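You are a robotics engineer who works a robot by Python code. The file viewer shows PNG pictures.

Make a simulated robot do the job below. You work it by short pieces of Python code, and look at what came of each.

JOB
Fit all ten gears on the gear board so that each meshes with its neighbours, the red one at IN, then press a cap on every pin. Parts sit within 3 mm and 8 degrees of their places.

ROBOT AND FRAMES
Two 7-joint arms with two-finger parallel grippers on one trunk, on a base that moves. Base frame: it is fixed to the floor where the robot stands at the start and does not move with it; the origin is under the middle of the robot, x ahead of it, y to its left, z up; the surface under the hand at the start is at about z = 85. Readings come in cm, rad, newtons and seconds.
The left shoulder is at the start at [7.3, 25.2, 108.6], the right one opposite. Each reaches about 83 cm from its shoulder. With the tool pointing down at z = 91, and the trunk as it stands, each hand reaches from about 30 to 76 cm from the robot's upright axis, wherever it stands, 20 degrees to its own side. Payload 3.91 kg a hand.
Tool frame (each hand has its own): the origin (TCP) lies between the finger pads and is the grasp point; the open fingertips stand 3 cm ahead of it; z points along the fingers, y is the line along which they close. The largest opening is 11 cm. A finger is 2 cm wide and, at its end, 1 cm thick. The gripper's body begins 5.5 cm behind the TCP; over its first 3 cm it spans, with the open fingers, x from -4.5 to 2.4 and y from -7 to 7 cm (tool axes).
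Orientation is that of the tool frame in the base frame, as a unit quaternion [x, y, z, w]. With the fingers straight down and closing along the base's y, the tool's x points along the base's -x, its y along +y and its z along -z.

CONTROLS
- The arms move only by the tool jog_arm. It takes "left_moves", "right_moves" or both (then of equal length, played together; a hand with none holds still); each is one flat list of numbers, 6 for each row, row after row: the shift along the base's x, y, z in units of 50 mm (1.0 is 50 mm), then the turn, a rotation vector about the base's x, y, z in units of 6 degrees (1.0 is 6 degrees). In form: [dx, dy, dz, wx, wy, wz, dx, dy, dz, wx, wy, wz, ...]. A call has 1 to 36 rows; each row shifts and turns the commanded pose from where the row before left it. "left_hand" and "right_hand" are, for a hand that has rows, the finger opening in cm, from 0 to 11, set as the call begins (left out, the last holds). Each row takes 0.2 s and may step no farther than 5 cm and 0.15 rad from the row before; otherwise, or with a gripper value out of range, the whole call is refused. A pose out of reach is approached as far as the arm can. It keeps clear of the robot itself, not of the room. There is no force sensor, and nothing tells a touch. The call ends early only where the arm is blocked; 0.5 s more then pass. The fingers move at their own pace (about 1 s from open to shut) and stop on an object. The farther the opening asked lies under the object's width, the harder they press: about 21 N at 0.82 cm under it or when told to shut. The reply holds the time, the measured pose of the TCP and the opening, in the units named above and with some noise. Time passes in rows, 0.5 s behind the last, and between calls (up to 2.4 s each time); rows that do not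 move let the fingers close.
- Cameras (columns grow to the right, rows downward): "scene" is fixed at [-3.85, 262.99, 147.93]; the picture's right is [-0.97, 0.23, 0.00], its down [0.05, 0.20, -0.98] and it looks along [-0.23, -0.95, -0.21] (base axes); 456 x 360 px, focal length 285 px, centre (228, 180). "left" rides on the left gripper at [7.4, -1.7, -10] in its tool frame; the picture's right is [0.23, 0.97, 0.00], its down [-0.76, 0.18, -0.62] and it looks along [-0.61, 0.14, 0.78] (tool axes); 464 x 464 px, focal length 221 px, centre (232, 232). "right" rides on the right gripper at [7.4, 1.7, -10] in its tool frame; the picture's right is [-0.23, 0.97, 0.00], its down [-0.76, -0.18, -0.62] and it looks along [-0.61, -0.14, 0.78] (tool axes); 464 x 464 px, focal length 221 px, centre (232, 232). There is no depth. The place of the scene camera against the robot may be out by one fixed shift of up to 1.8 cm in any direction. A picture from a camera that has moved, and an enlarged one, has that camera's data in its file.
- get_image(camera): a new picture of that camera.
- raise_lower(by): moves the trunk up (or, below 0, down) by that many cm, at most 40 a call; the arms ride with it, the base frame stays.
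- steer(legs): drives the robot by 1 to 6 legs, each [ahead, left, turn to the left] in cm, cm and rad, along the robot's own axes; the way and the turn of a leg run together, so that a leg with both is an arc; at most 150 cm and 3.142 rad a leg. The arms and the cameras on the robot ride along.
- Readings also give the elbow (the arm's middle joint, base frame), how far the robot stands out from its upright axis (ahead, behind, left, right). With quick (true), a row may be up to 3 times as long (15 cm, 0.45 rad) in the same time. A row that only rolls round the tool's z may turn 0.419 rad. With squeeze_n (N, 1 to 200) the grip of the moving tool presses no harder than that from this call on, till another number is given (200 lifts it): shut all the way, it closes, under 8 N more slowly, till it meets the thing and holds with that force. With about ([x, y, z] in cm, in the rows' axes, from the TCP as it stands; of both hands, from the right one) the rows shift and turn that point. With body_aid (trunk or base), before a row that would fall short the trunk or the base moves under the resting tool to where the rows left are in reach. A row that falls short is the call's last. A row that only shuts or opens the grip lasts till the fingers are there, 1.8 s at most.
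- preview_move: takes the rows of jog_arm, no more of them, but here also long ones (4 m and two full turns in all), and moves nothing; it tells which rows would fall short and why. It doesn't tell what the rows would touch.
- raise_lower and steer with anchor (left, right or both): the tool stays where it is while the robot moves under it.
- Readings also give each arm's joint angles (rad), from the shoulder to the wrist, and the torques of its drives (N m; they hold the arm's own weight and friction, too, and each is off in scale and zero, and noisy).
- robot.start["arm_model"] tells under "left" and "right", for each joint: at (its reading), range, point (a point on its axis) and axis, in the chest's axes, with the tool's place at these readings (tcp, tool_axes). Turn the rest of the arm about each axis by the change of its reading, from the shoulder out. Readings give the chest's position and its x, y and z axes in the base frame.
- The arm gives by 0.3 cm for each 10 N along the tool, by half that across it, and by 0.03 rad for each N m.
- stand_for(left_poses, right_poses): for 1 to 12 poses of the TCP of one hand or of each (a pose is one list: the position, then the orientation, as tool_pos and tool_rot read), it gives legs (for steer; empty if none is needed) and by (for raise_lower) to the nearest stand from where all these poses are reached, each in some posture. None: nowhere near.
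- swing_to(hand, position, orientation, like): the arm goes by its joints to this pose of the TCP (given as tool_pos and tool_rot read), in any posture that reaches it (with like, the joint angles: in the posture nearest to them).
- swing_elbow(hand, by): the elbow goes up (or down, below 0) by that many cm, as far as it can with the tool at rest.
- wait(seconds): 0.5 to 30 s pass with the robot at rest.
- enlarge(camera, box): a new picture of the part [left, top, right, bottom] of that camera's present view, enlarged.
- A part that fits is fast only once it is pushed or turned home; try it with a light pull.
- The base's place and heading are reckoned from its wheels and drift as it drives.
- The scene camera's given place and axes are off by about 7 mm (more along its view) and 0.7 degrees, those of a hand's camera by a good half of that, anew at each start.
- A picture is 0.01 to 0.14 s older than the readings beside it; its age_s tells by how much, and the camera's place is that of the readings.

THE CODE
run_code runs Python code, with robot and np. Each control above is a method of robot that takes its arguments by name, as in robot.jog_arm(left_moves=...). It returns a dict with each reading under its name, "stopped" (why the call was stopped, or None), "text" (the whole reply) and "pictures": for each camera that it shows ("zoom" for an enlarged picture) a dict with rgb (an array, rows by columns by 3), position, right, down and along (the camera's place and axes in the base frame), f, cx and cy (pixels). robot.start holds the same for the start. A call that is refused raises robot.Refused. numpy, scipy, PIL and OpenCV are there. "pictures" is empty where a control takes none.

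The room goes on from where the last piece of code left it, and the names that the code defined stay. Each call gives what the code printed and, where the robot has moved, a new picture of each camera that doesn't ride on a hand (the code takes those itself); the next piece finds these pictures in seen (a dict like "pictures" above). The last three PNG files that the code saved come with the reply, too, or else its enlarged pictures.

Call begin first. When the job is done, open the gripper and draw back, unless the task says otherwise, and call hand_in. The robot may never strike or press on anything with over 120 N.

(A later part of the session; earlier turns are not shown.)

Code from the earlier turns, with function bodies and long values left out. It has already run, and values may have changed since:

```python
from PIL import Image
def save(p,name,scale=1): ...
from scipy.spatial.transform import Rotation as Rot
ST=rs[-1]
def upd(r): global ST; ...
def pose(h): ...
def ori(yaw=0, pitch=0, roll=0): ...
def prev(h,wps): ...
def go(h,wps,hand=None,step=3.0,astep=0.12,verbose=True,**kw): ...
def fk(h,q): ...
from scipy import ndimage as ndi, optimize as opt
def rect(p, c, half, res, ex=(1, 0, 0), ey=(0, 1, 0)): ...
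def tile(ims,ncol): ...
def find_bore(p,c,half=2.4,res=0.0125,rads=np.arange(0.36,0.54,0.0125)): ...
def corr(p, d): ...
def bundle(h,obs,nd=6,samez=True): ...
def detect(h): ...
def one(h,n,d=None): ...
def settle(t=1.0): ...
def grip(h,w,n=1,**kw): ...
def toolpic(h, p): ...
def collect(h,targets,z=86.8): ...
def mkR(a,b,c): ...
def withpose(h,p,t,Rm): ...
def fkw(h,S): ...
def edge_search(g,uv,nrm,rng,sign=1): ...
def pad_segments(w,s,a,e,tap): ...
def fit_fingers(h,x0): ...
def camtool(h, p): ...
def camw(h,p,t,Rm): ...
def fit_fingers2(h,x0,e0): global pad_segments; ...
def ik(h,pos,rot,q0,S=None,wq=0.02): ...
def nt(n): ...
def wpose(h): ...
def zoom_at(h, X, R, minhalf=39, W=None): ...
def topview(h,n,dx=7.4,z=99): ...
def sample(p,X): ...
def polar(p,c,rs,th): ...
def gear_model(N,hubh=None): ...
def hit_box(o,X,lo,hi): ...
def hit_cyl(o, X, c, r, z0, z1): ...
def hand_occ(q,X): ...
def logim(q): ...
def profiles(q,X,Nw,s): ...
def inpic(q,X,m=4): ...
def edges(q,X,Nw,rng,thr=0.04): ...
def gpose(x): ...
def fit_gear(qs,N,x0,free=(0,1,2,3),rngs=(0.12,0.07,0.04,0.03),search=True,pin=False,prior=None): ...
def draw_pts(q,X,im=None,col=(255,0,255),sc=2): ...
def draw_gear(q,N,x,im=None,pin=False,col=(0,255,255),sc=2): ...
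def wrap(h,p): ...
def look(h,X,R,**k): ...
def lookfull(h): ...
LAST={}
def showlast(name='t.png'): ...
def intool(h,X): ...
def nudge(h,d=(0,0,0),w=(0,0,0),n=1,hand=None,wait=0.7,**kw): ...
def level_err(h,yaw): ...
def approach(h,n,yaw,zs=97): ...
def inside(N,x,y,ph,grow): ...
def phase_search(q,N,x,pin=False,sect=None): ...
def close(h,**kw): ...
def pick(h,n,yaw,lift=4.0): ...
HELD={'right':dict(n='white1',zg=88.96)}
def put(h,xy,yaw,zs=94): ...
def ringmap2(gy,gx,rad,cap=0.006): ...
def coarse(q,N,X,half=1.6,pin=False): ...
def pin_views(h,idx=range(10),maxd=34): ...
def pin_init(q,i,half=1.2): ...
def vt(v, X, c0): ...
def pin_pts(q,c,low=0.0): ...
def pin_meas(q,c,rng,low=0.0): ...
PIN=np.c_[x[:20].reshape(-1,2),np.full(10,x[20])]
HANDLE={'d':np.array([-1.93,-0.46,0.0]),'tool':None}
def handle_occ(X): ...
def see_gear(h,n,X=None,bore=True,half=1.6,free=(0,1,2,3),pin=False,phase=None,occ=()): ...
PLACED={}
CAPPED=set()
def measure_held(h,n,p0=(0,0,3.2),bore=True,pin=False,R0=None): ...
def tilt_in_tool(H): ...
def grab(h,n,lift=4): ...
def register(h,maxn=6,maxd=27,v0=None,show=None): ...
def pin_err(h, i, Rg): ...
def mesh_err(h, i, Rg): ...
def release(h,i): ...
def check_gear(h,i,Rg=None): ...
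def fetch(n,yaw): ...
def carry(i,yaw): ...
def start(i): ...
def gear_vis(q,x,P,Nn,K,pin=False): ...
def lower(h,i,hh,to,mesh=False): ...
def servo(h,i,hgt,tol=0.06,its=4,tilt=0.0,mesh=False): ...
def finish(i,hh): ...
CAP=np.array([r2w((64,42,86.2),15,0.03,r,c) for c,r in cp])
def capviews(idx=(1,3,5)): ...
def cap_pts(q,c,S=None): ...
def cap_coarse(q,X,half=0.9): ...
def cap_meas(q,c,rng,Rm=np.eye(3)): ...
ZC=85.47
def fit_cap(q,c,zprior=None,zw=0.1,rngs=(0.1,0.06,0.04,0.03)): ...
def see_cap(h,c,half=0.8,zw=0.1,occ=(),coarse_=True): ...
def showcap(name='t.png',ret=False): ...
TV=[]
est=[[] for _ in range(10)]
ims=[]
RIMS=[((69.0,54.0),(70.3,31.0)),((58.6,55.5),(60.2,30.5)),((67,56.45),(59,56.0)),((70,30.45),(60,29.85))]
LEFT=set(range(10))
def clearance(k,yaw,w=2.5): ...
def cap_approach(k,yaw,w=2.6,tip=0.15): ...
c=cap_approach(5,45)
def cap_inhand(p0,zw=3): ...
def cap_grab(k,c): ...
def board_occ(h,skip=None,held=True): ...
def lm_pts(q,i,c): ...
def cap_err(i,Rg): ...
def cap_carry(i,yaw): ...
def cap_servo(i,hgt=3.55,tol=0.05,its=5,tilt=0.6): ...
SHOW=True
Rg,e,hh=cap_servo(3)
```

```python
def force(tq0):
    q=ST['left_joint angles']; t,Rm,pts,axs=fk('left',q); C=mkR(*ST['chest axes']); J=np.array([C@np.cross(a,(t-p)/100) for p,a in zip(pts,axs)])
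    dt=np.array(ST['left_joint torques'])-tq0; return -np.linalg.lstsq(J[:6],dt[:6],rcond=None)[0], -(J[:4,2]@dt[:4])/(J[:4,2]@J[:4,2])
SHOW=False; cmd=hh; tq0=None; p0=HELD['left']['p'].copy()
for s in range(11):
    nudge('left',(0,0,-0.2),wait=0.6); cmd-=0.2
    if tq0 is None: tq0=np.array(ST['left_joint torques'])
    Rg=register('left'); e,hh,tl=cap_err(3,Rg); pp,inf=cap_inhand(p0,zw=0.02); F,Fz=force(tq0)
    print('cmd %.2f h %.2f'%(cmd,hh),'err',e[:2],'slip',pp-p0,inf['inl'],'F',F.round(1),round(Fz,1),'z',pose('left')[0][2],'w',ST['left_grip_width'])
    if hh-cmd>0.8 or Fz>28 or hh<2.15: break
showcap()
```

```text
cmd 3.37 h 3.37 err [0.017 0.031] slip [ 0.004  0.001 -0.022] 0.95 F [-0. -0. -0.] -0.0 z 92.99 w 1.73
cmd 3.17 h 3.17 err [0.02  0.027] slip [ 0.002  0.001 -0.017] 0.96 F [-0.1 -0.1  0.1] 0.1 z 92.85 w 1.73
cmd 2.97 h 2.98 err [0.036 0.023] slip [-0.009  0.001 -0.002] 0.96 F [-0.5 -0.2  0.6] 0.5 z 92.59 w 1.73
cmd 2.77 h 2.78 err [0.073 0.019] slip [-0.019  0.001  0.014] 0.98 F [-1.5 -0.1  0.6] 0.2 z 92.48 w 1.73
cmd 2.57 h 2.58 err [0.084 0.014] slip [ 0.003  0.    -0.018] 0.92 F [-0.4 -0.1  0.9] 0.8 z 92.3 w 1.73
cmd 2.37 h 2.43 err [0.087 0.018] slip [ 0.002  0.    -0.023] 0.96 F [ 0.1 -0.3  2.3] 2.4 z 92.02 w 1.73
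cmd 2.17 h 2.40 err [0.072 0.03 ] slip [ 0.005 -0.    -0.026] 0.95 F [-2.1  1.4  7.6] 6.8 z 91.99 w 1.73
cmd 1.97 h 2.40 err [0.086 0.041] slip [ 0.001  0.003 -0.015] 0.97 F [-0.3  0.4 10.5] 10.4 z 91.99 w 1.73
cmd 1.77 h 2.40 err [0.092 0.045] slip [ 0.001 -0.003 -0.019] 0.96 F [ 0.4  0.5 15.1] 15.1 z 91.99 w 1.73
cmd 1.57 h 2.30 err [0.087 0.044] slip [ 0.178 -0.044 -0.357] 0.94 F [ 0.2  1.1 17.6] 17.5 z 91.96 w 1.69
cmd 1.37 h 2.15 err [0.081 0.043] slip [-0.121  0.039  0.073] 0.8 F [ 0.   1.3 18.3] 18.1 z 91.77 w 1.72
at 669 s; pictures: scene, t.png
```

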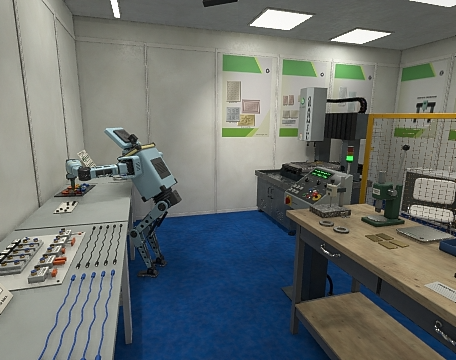

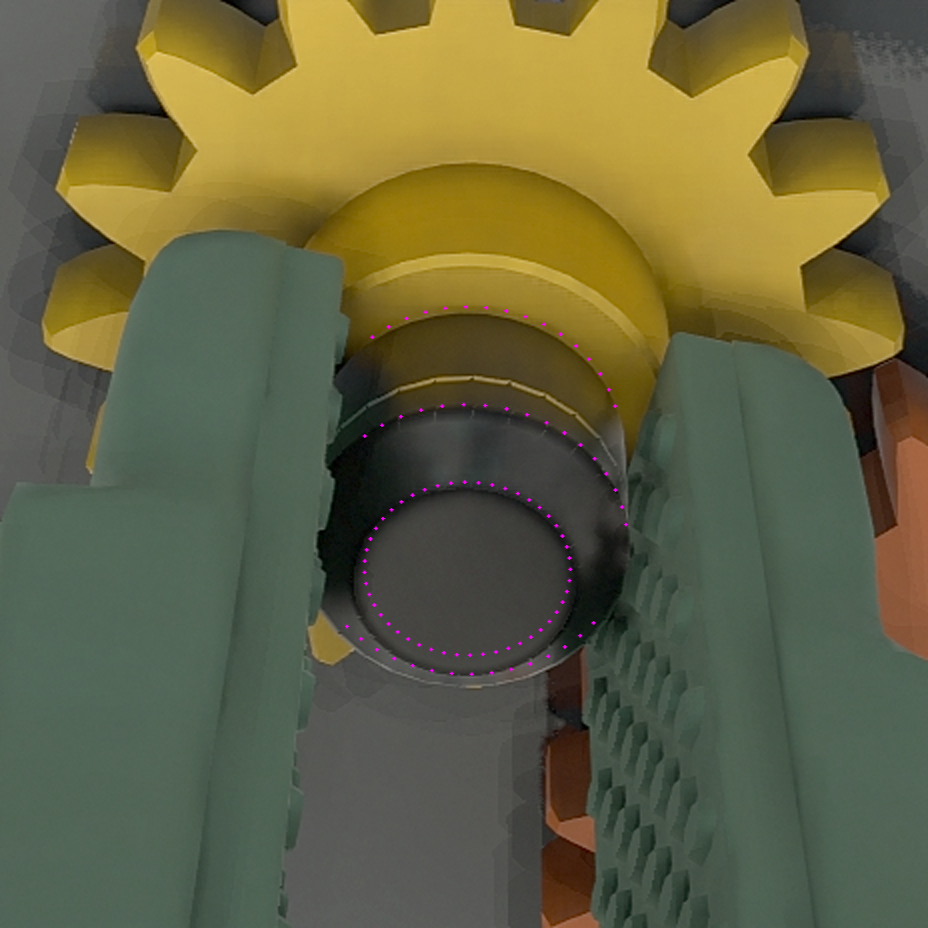

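```python
def cap_on_pin(i,Rg,h0=2.4,zw=0.02):
    base=vt(Rg['v'],PIN[i],Rg['c0']); q=look('left',base+[0,0,3.2],1.6); q['occ']=[(PIN[0]+HANDLE['d'],0.75,87.55,92.1)]
    # height alone first, with the cap on the pin's axis
    hs=np.arange(2.0,3.6,0.025); sc=[]
    for hh in hs:
        c=base+[0,0,hh]; P,Nn,T,K=cap_pts(q,c); X=c+P; v=inpic(q,X)&~hand_occ(q,X); pr_=profiles(q,X[v],Nn[v],np.array([-0.025,0.025])); sc.append(np.tanh(np.linalg.norm(pr_[:,0]-pr_[:,1],axis=1)/0.3).mean())
    hh=hs[np.argmax(sc)]
    for rng in (0.05,0.03):
        P,E,n,tot,_,_=cap_meas(q,base+[0,0,hh],rng); S=opt.least_squares(lambda x:((base+[0,0,x[0]]+P-E)*n).sum(1),[hh],loss='soft_l1',f_scale=0.01); hh=S.x[0]
    c,inf=fit_cap(q,base+[0,0,hh],zw=zw,rngs=(0.05,0.03)); LAST.update(cq=q,cc=c)
    return round(hh,3),c-base,inf['inl']
for d in (0.4,0.3,0.1,0.1,0.1):
    nudge('left',(0,0,d),wait=0.6); cmd+=d; Rg=register('left'); e,hh,tl=cap_err(3,Rg); F,Fz=force(tq0)
    print('cmd %.2f tool h %.2f'%(cmd,hh),'cap',cap_on_pin(3,Rg),'F',F.round(1),round(Fz,1),ST['left_grip_width'])
showcap()
```

```text
cmd 1.77 tool h 2.16 cap (np.float64(2.268), array([-0.1  , -0.044,  2.429]), np.float64(0.93)) F [-0.6  1.1 10.7] 10.3 1.72
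cmd 2.07 tool h 2.21 cap (np.float64(2.296), array([-0.078, -0.025,  2.416]), np.float64(0.93)) F [-0.7  0.6  4.2] 3.9 1.72
cmd 2.17 tool h 2.22 cap (np.float64(2.295), array([-0.08 , -0.021,  2.422]), np.float64(0.96)) F [-3.6  1.3  3.2] 2.0 1.72
cmd 2.27 tool h 2.21 cap (np.float64(2.287), array([-0.115, -0.023,  2.46 ]), np.float64(0.98)) F [-0.2  0.2  0.4] 0.3 1.72
cmd 2.37 tool h 2.22 cap (np.float64(2.299), array([-0.089, -0.02 ,  2.434]), np.float64(0.96)) F [-0.4 -0.6 -3.1] -3.1 1.72
at 674 s; pictures: scene, t.png
```

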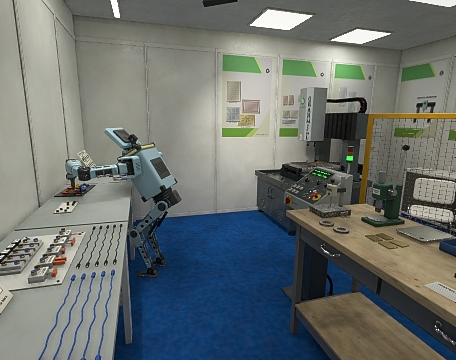

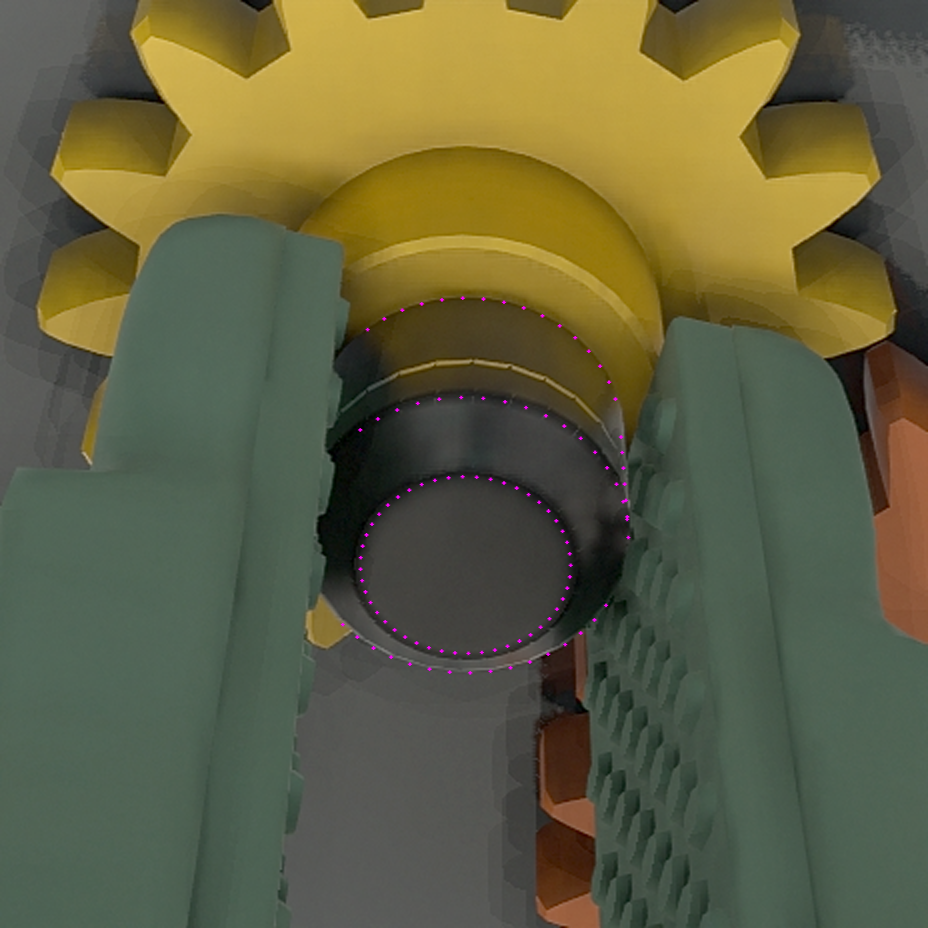

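```python
for d in (0.1,0.1,0.1):
    nudge('left',(0,0,d),wait=0.6); cmd+=d; Rg=register('left'); e,hh,tl=cap_err(3,Rg); F,Fz=force(tq0)
    print('cmd %.2f tool h %.2f'%(cmd,hh),'cap',cap_on_pin(3,Rg),'F',F.round(1),round(Fz,1),ST['left_grip_width'])
    if Fz<-7: break
showcap()
```

```text
cmd 2.47 tool h 2.21 cap (np.float64(2.293), array([-0.094, -0.029,  2.444]), np.float64(0.94)) F [-3.4  0.  -5.8] -6.8 1.72
cmd 2.57 tool h 2.58 cap (np.float64(2.711), array([-0.104, -0.04 ,  2.883]), np.float64(0.94)) F [-1.1  1.1  1.3] 0.8 1.72
cmd 2.67 tool h 2.66 cap (np.float64(2.769), array([-0.097, -0.041,  2.931]), np.float64(0.95)) F [-0.1  0.5  0.5] 0.3 1.72
at 677 s; pictures: scene, t.png
```

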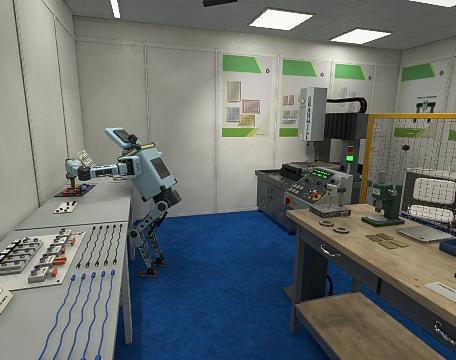

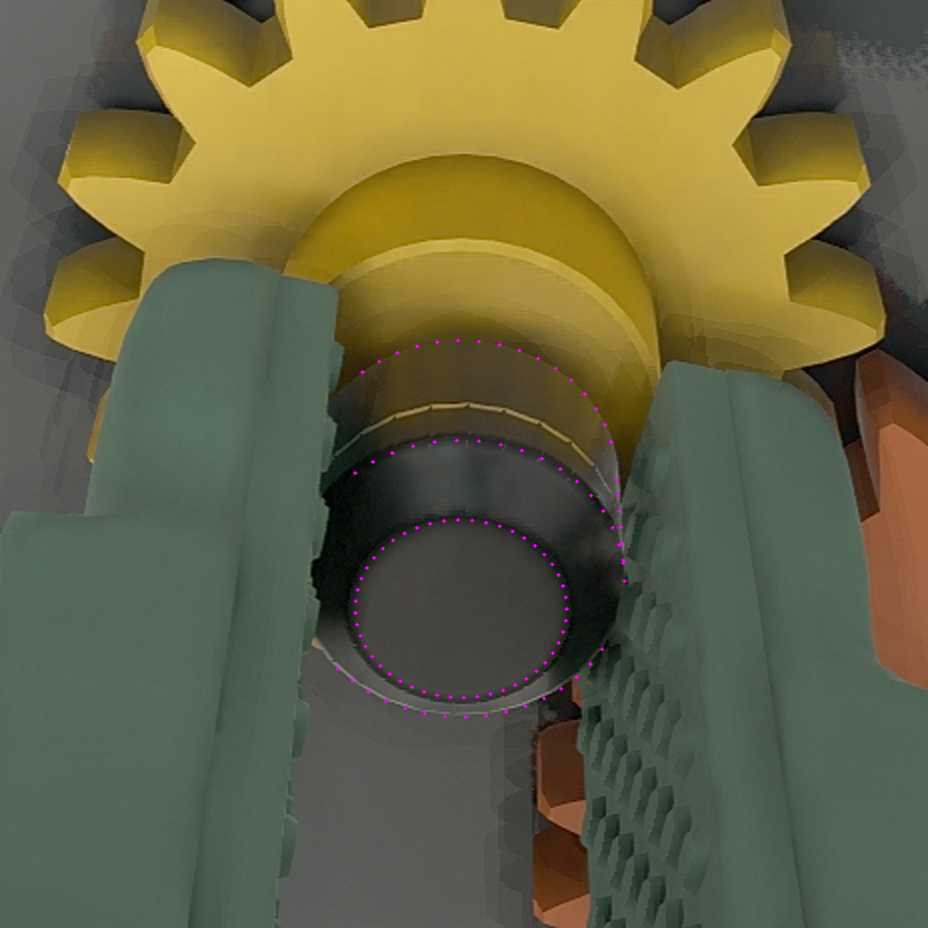

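```python
def step(i,d,n=1,label=''):
    global cmd
    nudge('left',(0,0,d),n=n,wait=0.6); cmd+=d; Rg=register('left'); e,hh,tl=cap_err(i,Rg); F,Fz=force(tq0); ch=cap_on_pin(i,Rg)
    print(' %s cmd %.2f tool h %.2f'%(label,cmd,hh),'err',e[:2],'cap h',ch[0],ch[1],ch[2],'Fz %.1f'%Fz,Rg['inl']); return hh,Fz,ch[0]
step(3,-0.45,2); step(3,-0.3); hh,Fz,_=step(3,-0.3)
step(3,hh-cmd,2); step(3,0.17,label='pull'); step(3,-0.35)
grip('left',3.2); settle(0.5); HELD.pop('left'); CAPPED.add(3); nudge('left',(0,0,2.2),n=3)
Rg=register('left'); print(cap_on_pin(3,Rg)); showcap()
```

```text
cmd 2.22 tool h 2.20 err [0.079 0.031] cap h 2.319 [-0.104 -0.043  2.488] 0.95 Fz 0.3 0.9
  cmd 1.92 tool h 2.15 err [0.081 0.042] cap h 2.251 [-0.093 -0.043  2.408] 0.98 Fz 5.0 0.9
  cmd 1.62 tool h 2.14 err [0.082 0.043] cap h 2.239 [-0.103 -0.048  2.409] 0.94 Fz 12.2 0.91
  cmd 2.14 tool h 2.17 err [0.083 0.04 ] cap h 2.275 [-0.065 -0.029  2.372] 0.86 Fz 1.7 0.89
 pull cmd 2.31 tool h 2.28 err [0.085 0.041] cap h 2.379 [-0.088 -0.044  2.519] 0.92 Fz 0.4 0.91
  cmd 1.96 tool h 2.15 err [0.087 0.049] cap h 2.261 [-0.06  -0.038  2.355] 0.92 Fz 4.8 0.89
(np.float64(2.279), array([-0.099, -0.05 ,  2.452]), np.float64(0.93))
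at 687 s; pictures: scene, t.png
```

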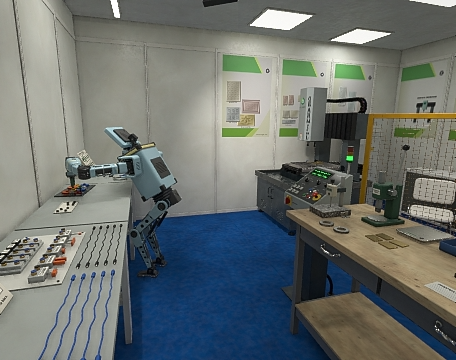

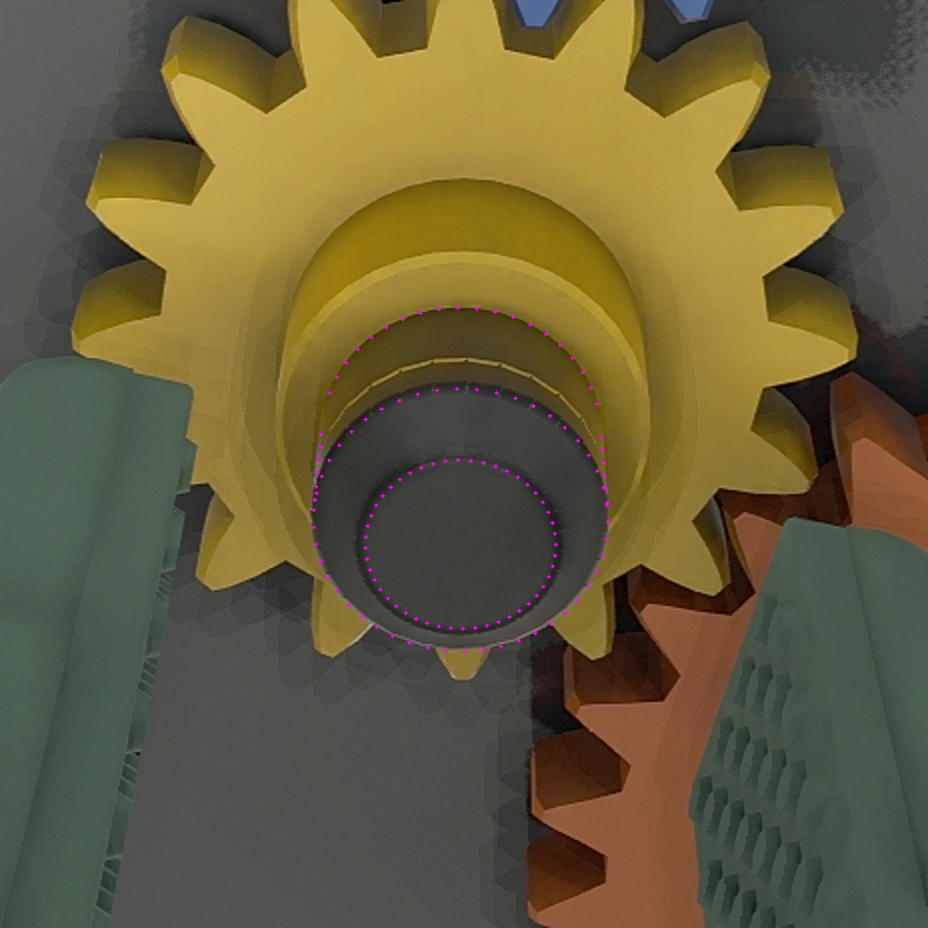

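```python
def tool_h(i,Rg):
    t,Rm=wpose('left'); base=vt(Rg['v'],PIN[i],Rg['c0']); tip=t+Rm@[0,0,3.0]; return (base-tip)[:2],(tip-base)[2]
def press(i,over=1.1):
    global tq0
    Rg=register('left'); e,th=tool_h(i,Rg)
    nudge('left',(e[0],e[1],4.35-th),n=2); grip('left',0); settle(0.3)
    nudge('left',(0,0,-0.3),n=1,wait=0.5); tq0=np.array(ST['left_joint torques'])
    Rg=register('left'); e,th=tool_h(i,Rg); c=th; print(' tips at %.2f'%th,e)
    for d in (3.7-th-0.4,-(over-0.4)):
        nudge('left',(0,0,d),n=4,wait=0.6); c+=d; Rg=register('left'); e,t2=tool_h(i,Rg); print(' press cmd %.2f tips %.2f'%(c,t2),e,'Fz %.1f'%force(tq0)[1],Rg['inl'])
    nudge('left',(0,0,4.4-c),n=4,wait=0.4); return t2,t2-c
def pulltest(i,pull=0.17):
    global tq0
    grip('left',2.8); settle(0.3); Rg=register('left'); e,th=tool_h(i,Rg); c0=cap_on_pin(i,Rg)
    nudge('left',(e[0],e[1],2.75-th),n=4); Rg=register('left'); e,th=tool_h(i,Rg)
    if np.linalg.norm(e)>0.07: nudge('left',(e[0]*0.6,e[1]*0.6,0))
    nudge('left',(0,0,0.12)); close('left'); tq0=np.array(ST['left_joint torques']); Rg=register('left'); e,t0=tool_h(i,Rg); c1=cap_on_pin(i,Rg)
    nudge('left',(0,0,pull)); Rg=register('left'); e,t1=tool_h(i,Rg); c2=cap_on_pin(i,Rg); Fz=force(tq0)[1]
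    nudge('left',(0,0,-pull-0.05),wait=0.4); grip('left',3.0); settle(0.3); nudge('left',(0,0,2.0),n=3); Rg=register('left'); c3=cap_on_pin(i,Rg)
    print(' pull %.2f: tips rose %.2f'%(pull,t1-t0),e,'cap h',c0[0],c1[0],c2[0],c3[0],'Fz %.1f'%Fz); return t1-t0,Fz
print(press(3)); pulltest(3); showcap()
```

```text
Traceback (most recent call last):
  File "code58", line 22, in <module>
    print(press(3)); pulltest(3); showcap()
          ~~~~~^^^
  File "code58", line 7, in press
    nudge('left',(e[0],e[1],4.35-th),n=2); grip('left',0); settle(0.3)
                                                           ~~~~~~^^^^^
  File "code11", line 2, in settle
    def settle(t=1.0): return upd(robot.wait(seconds=t))
                                  ~~~~~~~~~~^^^^^^^^^^^
Refused: 0.3 is not a number from 0.5 to 30
at 689 s; pictures: scene, 1932_zoom.png, 1933_zoom.png, 1934_zoom.png
```

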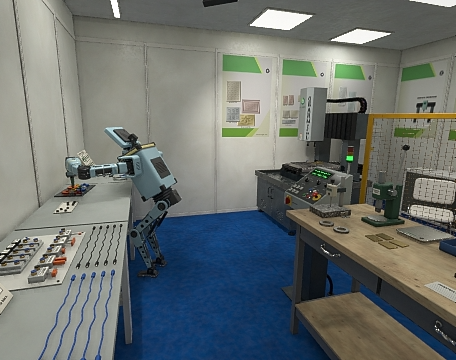

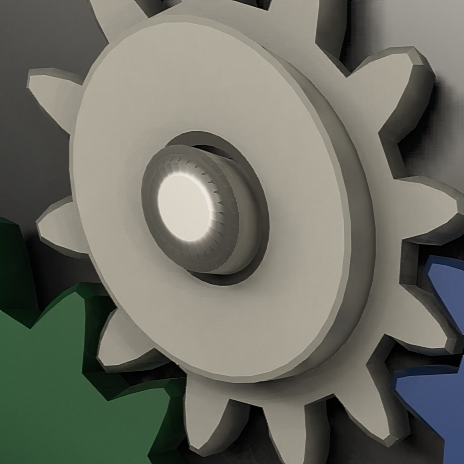

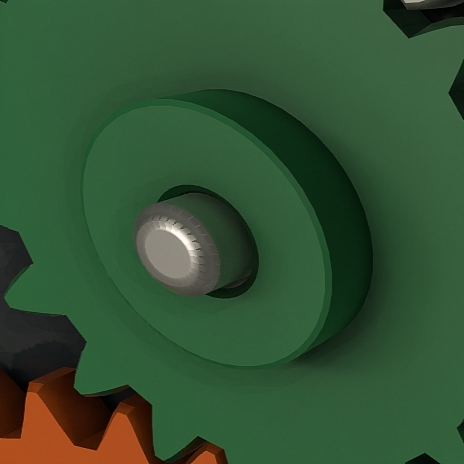

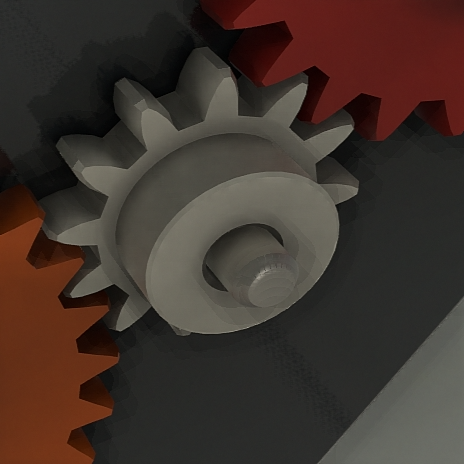

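```python
def settle(t=1.0): return upd(robot.wait(seconds=max(0.5,t)))
print(press(3)); pulltest(3); showcap()
```

```text
tips at 4.01 [ 0.017 -0.046]
 press cmd 3.30 tips 3.73 [-0.053 -0.027] Fz 9.7 0.88
 press cmd 2.60 tips 3.73 [-0.044 -0.012] Fz 25.8 0.9
(np.float64(3.7263903044551085), np.float64(1.1263903044551085))
 pull 0.17: tips rose 0.01 [-0.015  0.054] cap h 2.262 2.3 2.316 2.287 Fz -7.1
at 707 s; pictures: scene, t.png
```

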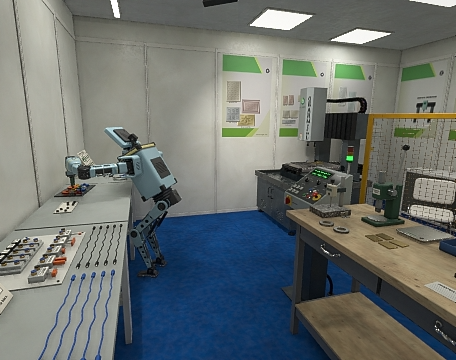

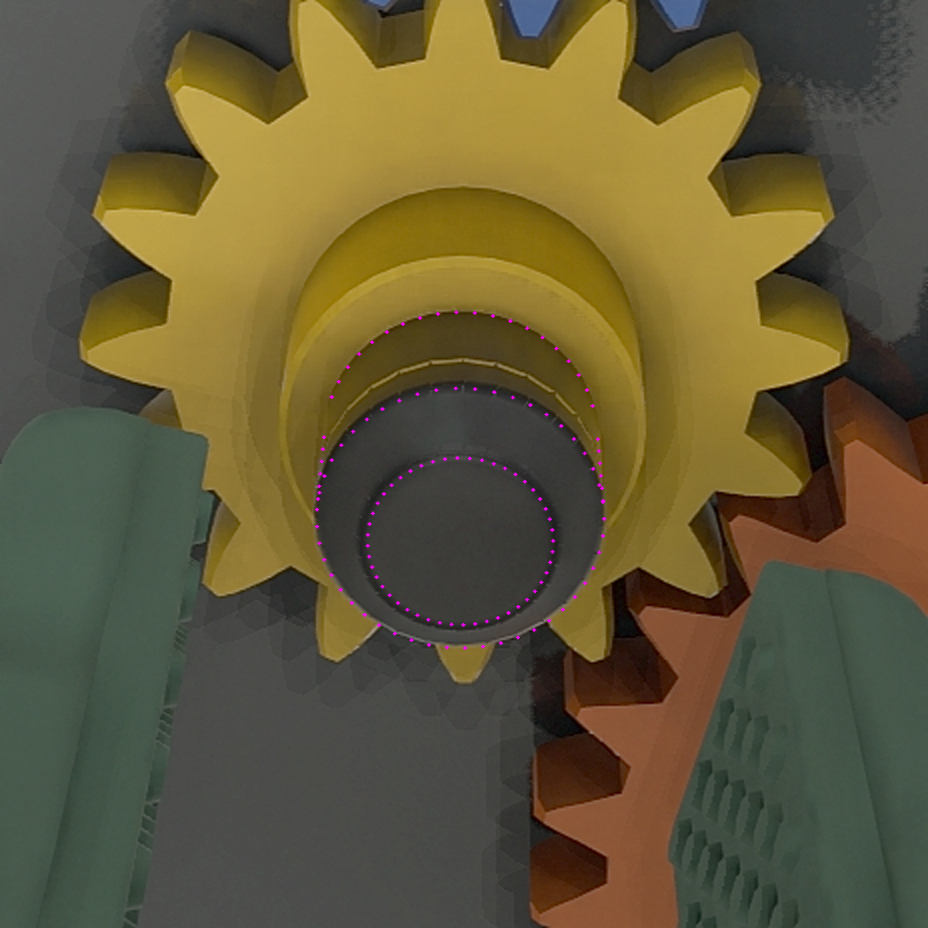

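```python
def best_yaw(k,w):
    ys=np.arange(20,200,5); c=np.array([min(clearance(k,y,w),0.7)-0.001*abs(y-60) for y in ys])
    for y in ys[np.argsort(-c)]:
        if 'every row' in prev('left',[((*CAP[k,:2],97.5),ori(y)),((*CAP[k,:2],88.6),None)]): return int(y),round(clearance(k,y,w),2)
def cap_set(i,yaw):
    global cmd,tq0
    cap_carry(i,yaw); Rg,e,hh=cap_servo(i)
    if np.linalg.norm(e[:2])>0.09: raise Exception('not centred')
    cmd=hh; nudge('left',(0,0,-0.15),wait=0.5); cmd-=0.15; tq0=np.array(ST['left_joint torques'])
    hh,Fz,_=step(i,2.75-cmd,3)
    if hh>2.92: raise Exception('cap does not go on')
    hh,Fz,_=step(i,2.25-cmd,3)
    if hh>2.62: raise Exception('cap not down')
    grip('left',3.0); settle(0.5); HELD.pop('left'); CAPPED.add(i); nudge('left',(0,0,2.0),n=3)
RES={}
def cap_fix(i):
    a=press(i,1.2); b=pulltest(i,0.14); c=press(i,1.2); RES[i]=(a,b,c)
    grip('left',3.0); settle(0.5); Rg=register('left'); print(' final',i,cap_on_pin(i,Rg))
def do_cap(k,i,yaw,w=2.6,tip=0.15):
    p,_=pose('left')
    if p[2]<97: go('left',[((p[0],p[1],97.5),None)],verbose=False)
    y,cl=best_yaw(k,w); print('cap',k,'-> pin',i,'yaw',y,'clearance',cl)
    c=cap_approach(k,y,w,tip); cap_grab(k,c); cap_set(i,yaw); cap_fix(i)
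print(press(3,1.2))
do_cap(3,2,10); a=showcap(ret=True)
do_cap(1,1,10); b=showcap(ret=True)
Image.fromarray(tile([a,b],2)).save('t.png'); save(lookfull('left'),'l.png',2)
```

```text
tips at 4.02 [-0.019  0.021]
 press cmd 3.30 tips 3.73 [-0.003  0.06 ] Fz 10.2 0.88
 press cmd 2.50 tips 3.72 [0.011 0.07 ] Fz 28.8 0.88
(np.float64(3.720307721388437), np.float64(1.2203077213884366))
cap 3 -> pin 2 yaw 25 clearance 0.86
 hover [64.869 38.251 85.606] {'inl': np.float64(0.94), 'n': 129, 'sc': np.float64(1.44)} [-0.051 -0.029 -4.924]
 low [64.949 38.194 85.578] {'inl': np.float64(0.97), 'n': 129, 'sc': np.float64(1.39)} [-0.001 -0.066 -0.252]
 low [64.987 38.204 85.496] {'inl': np.float64(0.96), 'n': 129, 'sc': np.float64(1.4)} [ 0.017  0.024 -0.044]
 held w 1.7 before [-0.02   0.     3.194] after [-0.026 -0.031  3.196] {'inl': np.float64(0.94), 'n': 102, 'sc': None} free z [-0.062 -0.026  3.256]
 servo h=4.00 err [-0.02   0.087 -0.45 ] tilt [0.486 0.085] [2, 1, 3, 0] 0.92 [0.003 0.005 0.014]
 servo h=3.53 err [ 0.065 -0.046  0.017] tilt [-0.097 -0.303] [2, 1, 3, 0] 0.94 [0.003 0.004 0.013]
 servo h=3.53 err [-0.01   0.074  0.019] tilt [-0.09  -0.309] [2, 1, 3, 0] 0.94 [0.003 0.005 0.014]
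 servo h=3.53 err [-0.009  0.067  0.021] tilt [-0.071 -0.303] [2, 1, 3, 0] 0.95 [0.003 0.004 0.013]
 servo h=3.52 err [-0.033 -0.033  0.027] tilt [-0.098 -0.332] [2, 1, 3, 0] 0.93 [0.003 0.004 0.013]
  cmd 2.75 tool h 2.83 err [0.071 0.025] cap h 2.73 [-0.056 -0.034  2.836] 0.98 Fz 1.3 0.96
  cmd 2.25 tool h 2.43 err [0.071 0.019] cap h 2.325 [-0.051 -0.023  2.415] 0.97 Fz 1.5 0.95
 tips at 4.05 [-0.036  0.029]
 press cmd 3.30 tips 3.69 [-0.025  0.025] Fz 10.9 0.95
 press cmd 2.50 tips 3.69 [-0.027  0.032] Fz 29.1 0.96
 pull 0.14: tips rose 0.00 [-0.003 -0.007] cap h 2.287 2.296 2.29 2.275 Fz -3.7
 tips at 4.10 [0.016 0.064]
 press cmd 3.30 tips 3.70 [0.002 0.092] Fz 10.0 0.95
 press cmd 2.50 tips 3.68 [-0.001  0.09 ] Fz 26.3 0.97
 final 2 (np.float64(2.31), array([-0.08 , -0.056,  2.489]), np.float64(0.94))
cap 1 -> pin 1 yaw 60 clearance 1.31
 hover [66.334 33.805 85.56 ] {'inl': np.float64(0.98), 'n': 128, 'sc': np.float64(1.55)} [-0.086 -0.275 -5.28 ]
 hover [66.395 33.788 85.484] {'inl': np.float64(0.98), 'n': 128, 'sc': np.float64(1.56)} [-0.015  0.008 -5.276]
 low [66.383 33.68  85.543] {'inl': np.float64(0.96), 'n': 129, 'sc': np.float64(1.47)} [ 0.013  0.1   -0.227]
 low [66.393 33.72  85.356] {'inl': np.float64(0.97), 'n': 129, 'sc': np.float64(1.47)} [-0.017  0.     0.016]
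 held w 1.7 before [0.014 0.    3.134] after [ 0.005 -0.016  3.133] {'inl': np.float64(0.97), 'n': 102, 'sc': None} free z [ 0.029 -0.023  3.091]
 servo h=4.19 err [ 0.039 -0.124 -0.636] tilt [-0.071  0.128] [1, 0, 2, 3, 4] 0.94 [0.005 0.003 0.016]
 servo h=3.52 err [ 0.06  -0.013  0.028] tilt [-0.044  0.114] [1, 0, 2, 3, 4] 0.93 [0.005 0.003 0.016]
 servo h=3.52 err [ 0.059 -0.017  0.03 ] tilt [-0.019  0.103] [1, 0, 2, 3, 4] 0.94 [0.005 0.003 0.016]
 servo h=3.53 err [-0.017  0.114  0.023] tilt [-0.055  0.103] [1, 0, 2, 3, 4] 0.92 [0.005 0.003 0.016]
 servo h=3.52 err [-0.041  0.011  0.026] tilt [-0.062  0.093] [1, 0, 2, 3, 4] 0.94 [0.005 0.003 0.016]
  cmd 2.75 tool h 2.77 err [0.03  0.014] cap h 2.716 [-0.072 -0.049  2.858] 0.97 Fz -0.7 0.97
  cmd 2.25 tool h 2.36 err [0.046 0.029] cap h 2.28 [-0.073 -0.054  2.413] 0.95 Fz 2.5 0.96
 tips at 4.05 [-0.043 -0.053]
 press cmd 3.30 tips 3.68 [-0.041 -0.018] Fz 8.2 0.95
 press cmd 2.50 tips 3.69 [-0.013 -0.01 ] Fz 28.3 0.97
 pull 0.14: tips rose 0.00 [-0.01   0.006] cap h 2.272 2.278 2.266 2.274 Fz -2.6
 tips at 4.10 [-0.02  -0.018]
 press cmd 3.30 tips 3.75 [-0.005 -0.   ] Fz 13.2 0.96
 press cmd 2.50 tips 3.74 [0.012 0.027] Fz 32.2 0.95
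 final 1 (np.float64(2.279), array([-0.103, -0.05 ,  2.476]), np.float64(0.96))
at 830 s; pictures: scene, t.png, l.png
```

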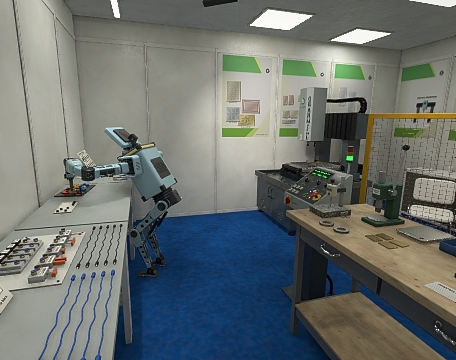

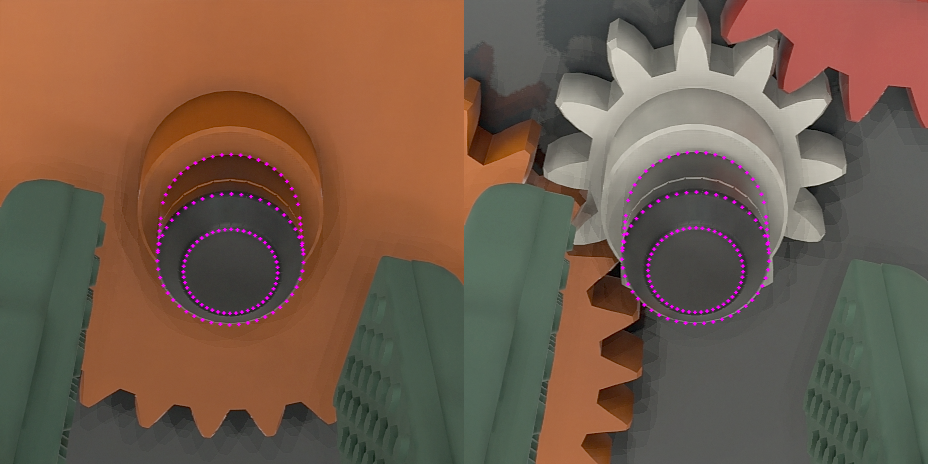

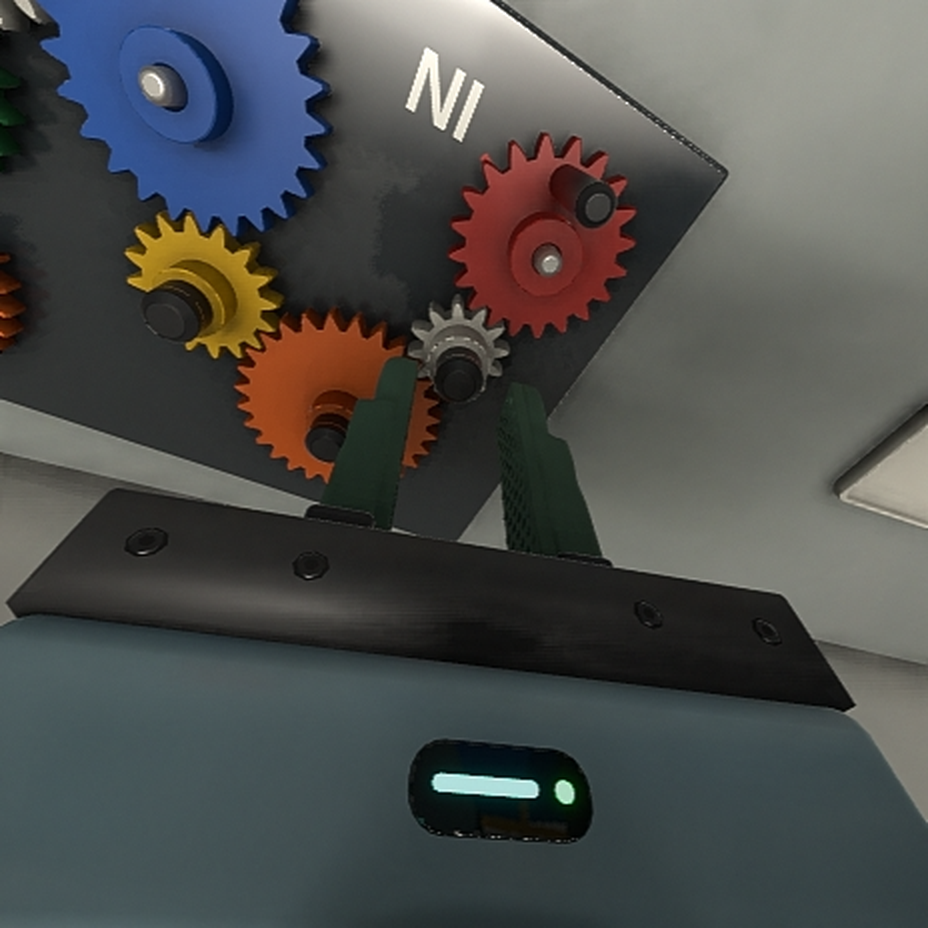

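```python
Rg=register('left'); check_gear('left',0,Rg); print(HANDLE['d'],np.degrees(np.arctan2(HANDLE['d'][1],HANDLE['d'][0]))%360)
do_cap(6,0,189); showcap('t.png'); save(lookfull('left'),'l.png',2)
```

```text
seat 0 red offset [-0.005 -0.015  0.066] tilt [-0.002 -0.121] phase 9.12 {'inl': np.float64(0.97), 'n': 240, 'med': np.float64(0.0041)} 0.76 [1, 0, 2, 3, 4]
[-1.959 -0.311  0.   ] 189.02495078565025
cap 6 -> pin 0 yaw 60 clearance 1.09
 hover [62.729 47.241 85.482] {'inl': np.float64(1.0), 'n': 128, 'sc': np.float64(1.57)} [-0.031 -0.279 -5.018]
 hover [62.642 47.189 85.425] {'inl': np.float64(0.98), 'n': 128, 'sc': np.float64(1.56)} [ 0.042  0.029 -5.005]
 low [62.658 47.134 85.555] {'inl': np.float64(0.93), 'n': 129, 'sc': np.float64(1.47)} [-0.022  0.014 -0.305]
 low [62.716 47.203 85.564] {'inl': np.float64(0.98), 'n': 129, 'sc': np.float64(1.43)} [-0.014  0.073  0.054]
 held w 1.71 before [-0.057  0.     3.096] after [-0.062 -0.023  3.096] {'inl': np.float64(0.96), 'n': 103, 'sc': None} free z [-0.048 -0.025  3.069]
 servo h=4.16 err [ 0.145 -0.021 -0.607] tilt [-0.283  0.104] [0, 1, 2, 4, 3] 0.97 [0.005 0.006 0.019]
 servo h=3.50 err [-0.005  0.018  0.05 ] tilt [ 0.053 -0.143] [0, 1, 2, 4, 3, 5] 0.95 [0.005 0.006 0.016]
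  cmd 2.75 tool h 2.77 err [-0.054  0.004] cap h 2.674 [0.064 0.017 2.783] 0.99 Fz -0.6 0.96
  cmd 2.25 tool h 2.38 err [-0.064  0.01 ] cap h 2.278 [0.062 0.006 2.374] 0.97 Fz 3.3 0.96
 tips at 4.07 [0.07  0.032]
 press cmd 3.30 tips 3.80 [ 0.071 -0.008] Fz 10.9 0.8
 press cmd 2.50 tips 3.86 [-0.002 -0.078] Fz 32.4 0.91
 pull 0.14: tips rose -0.00 [-0.043  0.033] cap h 2.281 2.301 2.301 2.303 Fz -3.8
 tips at 4.08 [-0.088 -0.053]
 press cmd 3.30 tips 3.78 [-0.117 -0.052] Fz 13.4 0.92
 press cmd 2.50 tips 3.73 [-0.105 -0.035] Fz 33.2 0.96
 final 0 (np.float64(2.31), array([0.054, 0.01 , 2.406]), np.float64(0.99))
at 885 s; pictures: scene, t.png, l.png
```

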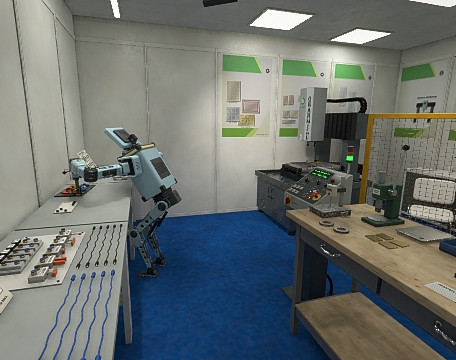

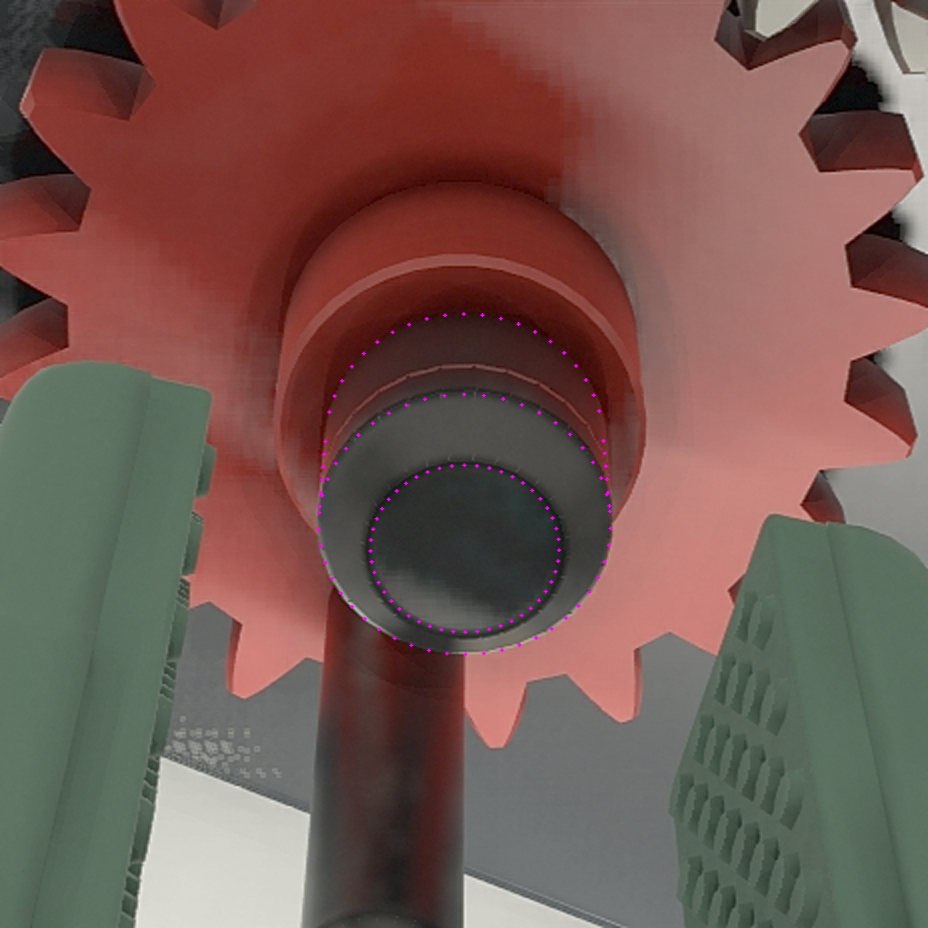

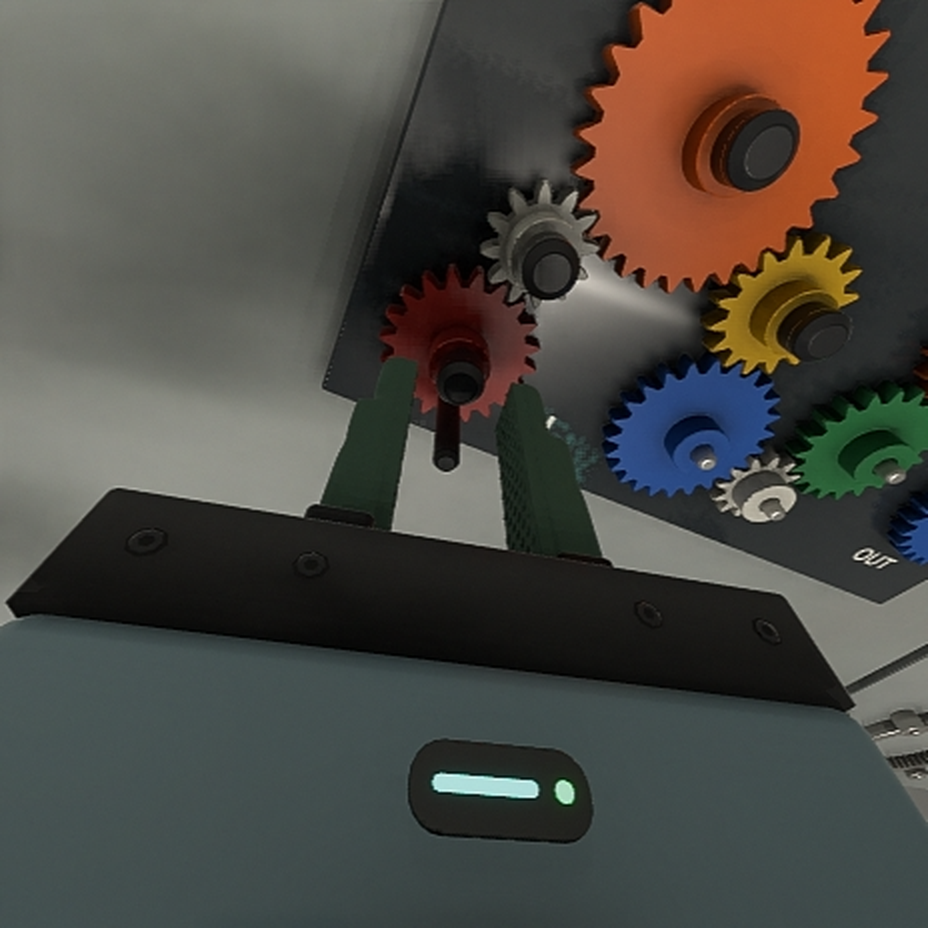

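```python
do_cap(7,4,100); a=showcap(ret=True)
do_cap(8,5,150); b=showcap(ret=True)
Image.fromarray(tile([a,b],2)).save('t.png'); save(lookfull('left'),'l.png',2)
for k in LEFT:
    ys=np.arange(20,200,5); c=np.array([clearance(k,y,2.3) for y in ys]); print(k,CAP[k,:2],ys[c.argmax()],c.max().round(2))
```

```text
cap 7 -> pin 4 yaw 45 clearance 0.71
 hover [66.155 49.334 85.464] {'inl': np.float64(0.98), 'n': 128, 'sc': np.float64(1.55)} [-0.055 -0.106 -4.936]
 low [66.473 49.24  85.475] {'inl': np.float64(0.96), 'n': 129, 'sc': np.float64(1.46)} [-0.117 -0.02  -0.255]
 low [66.297 49.192 85.552] {'inl': np.float64(0.96), 'n': 129, 'sc': np.float64(1.45)} [ 0.077 -0.078 -0.048]
 held w 1.69 before [-0.01   0.     3.198] after [-0.013 -0.021  3.199] {'inl': np.float64(0.95), 'n': 101, 'sc': None} free z [-0.028 -0.016  3.224]
 servo h=4.27 err [-0.007  0.079 -0.722] tilt [-0.422 -0.038] [4, 5, 3, 6, 2] 0.97 [0.003 0.004 0.013]
 servo h=3.55 err [-0.035 -0.045 -0.003] tilt [ 0.248 -0.032] [4, 5, 3, 6, 2] 0.91 [0.003 0.004 0.014]
 servo h=3.56 err [-0.034 -0.036 -0.011] tilt [ 0.271 -0.018] [4, 5, 3, 6, 2] 0.9 [0.003 0.004 0.013]
  cmd 2.75 tool h 2.69 err [-0.029  0.036] cap h 2.605 [ 0.049 -0.068  2.737] 1.0 Fz 1.1 0.91
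  cmd 2.25 tool h 2.40 err [-0.045  0.032] cap h 2.334 [ 0.043 -0.026  2.408] 0.96 Fz 5.9 0.95
 tips at 4.07 [-0.026 -0.027]
 press cmd 3.30 tips 3.73 [-0.033 -0.035] Fz 14.8 0.92
 press cmd 2.50 tips 3.72 [-0.025 -0.034] Fz 32.1 0.95
 pull 0.14: tips rose 0.00 [-0.017  0.064] cap h 2.388 2.375 2.37 2.339 Fz -3.8
 tips at 4.05 [0.043 0.019]
 press cmd 3.30 tips 3.74 [0.045 0.037] Fz 13.6 0.91
 press cmd 2.50 tips 3.72 [0.028 0.024] Fz 33.6 0.94
 final 4 (np.float64(2.347), array([ 0.039, -0.036,  2.441]), np.float64(0.98))
cap 8 -> pin 5 yaw 60 clearance 0.74
 hover [62.201 53.234 85.439] {'inl': np.float64(0.99), 'n': 128, 'sc': np.float64(1.58)} [-0.079 -0.106 -5.151]
 low [62.222 53.38  85.51 ] {'inl': np.float64(0.98), 'n': 129, 'sc': np.float64(1.47)} [-0.068 -0.13  -0.19 ]
 low [62.157 53.343 85.463] {'inl': np.float64(0.98), 'n': 129, 'sc': np.float64(1.51)} [-0.033  0.023 -0.047]
 held w 1.7 before [-0.004  0.     3.197] after [-0.005 -0.023  3.197] {'inl': np.float64(0.96), 'n': 101, 'sc': None} free z [-0.008 -0.024  3.199]
 servo h=4.11 err [-0.063  0.002 -0.563] tilt [-0.317  0.17 ] [5, 6, 4, 3, 9, 1] 0.95 [0.002 0.003 0.009]
 servo h=3.55 err [ 0.041 -0.009 -0.003] tilt [-0.319  0.191] [5, 6, 4, 3, 9, 1] 0.95 [0.003 0.003 0.01 ]
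  cmd 2.75 tool h 2.64 err [-0.02   0.032] cap h 2.585 [ 0.04  -0.03   2.668] 0.96 Fz 1.3 0.93
  cmd 2.25 tool h 2.38 err [-0.024  0.053] cap h 2.297 [ 0.04  -0.036  2.383] 0.99 Fz 4.8 0.99
 tips at 4.10 [-0.02   0.026]
 press cmd 3.30 tips 3.72 [-0.024  0.035] Fz 11.0 0.88
 press cmd 2.50 tips 3.70 [-0.014  0.061] Fz 31.2 0.96
 pull 0.14: tips rose -0.00 [0.015 0.009] cap h 2.237 2.305 2.305 2.301 Fz -7.8
 tips at 4.01 [-0.043  0.073]
 press cmd 3.30 tips 3.79 [-0.014  0.088] Fz 11.7 0.9
 press cmd 2.50 tips 3.75 [0.008 0.095] Fz 31.7 0.93
 final 5 (np.float64(2.391), array([ 0.054, -0.013,  2.494]), np.float64(0.98))
0 [62.394 31.699] 95 0.09
2 [61.849 35.997] 185 0.24
4 [61.493 39.271] 185 0.24
9 [67.046 54.087] 185 0.18
at 999 s; pictures: scene, t.png, l.png
```

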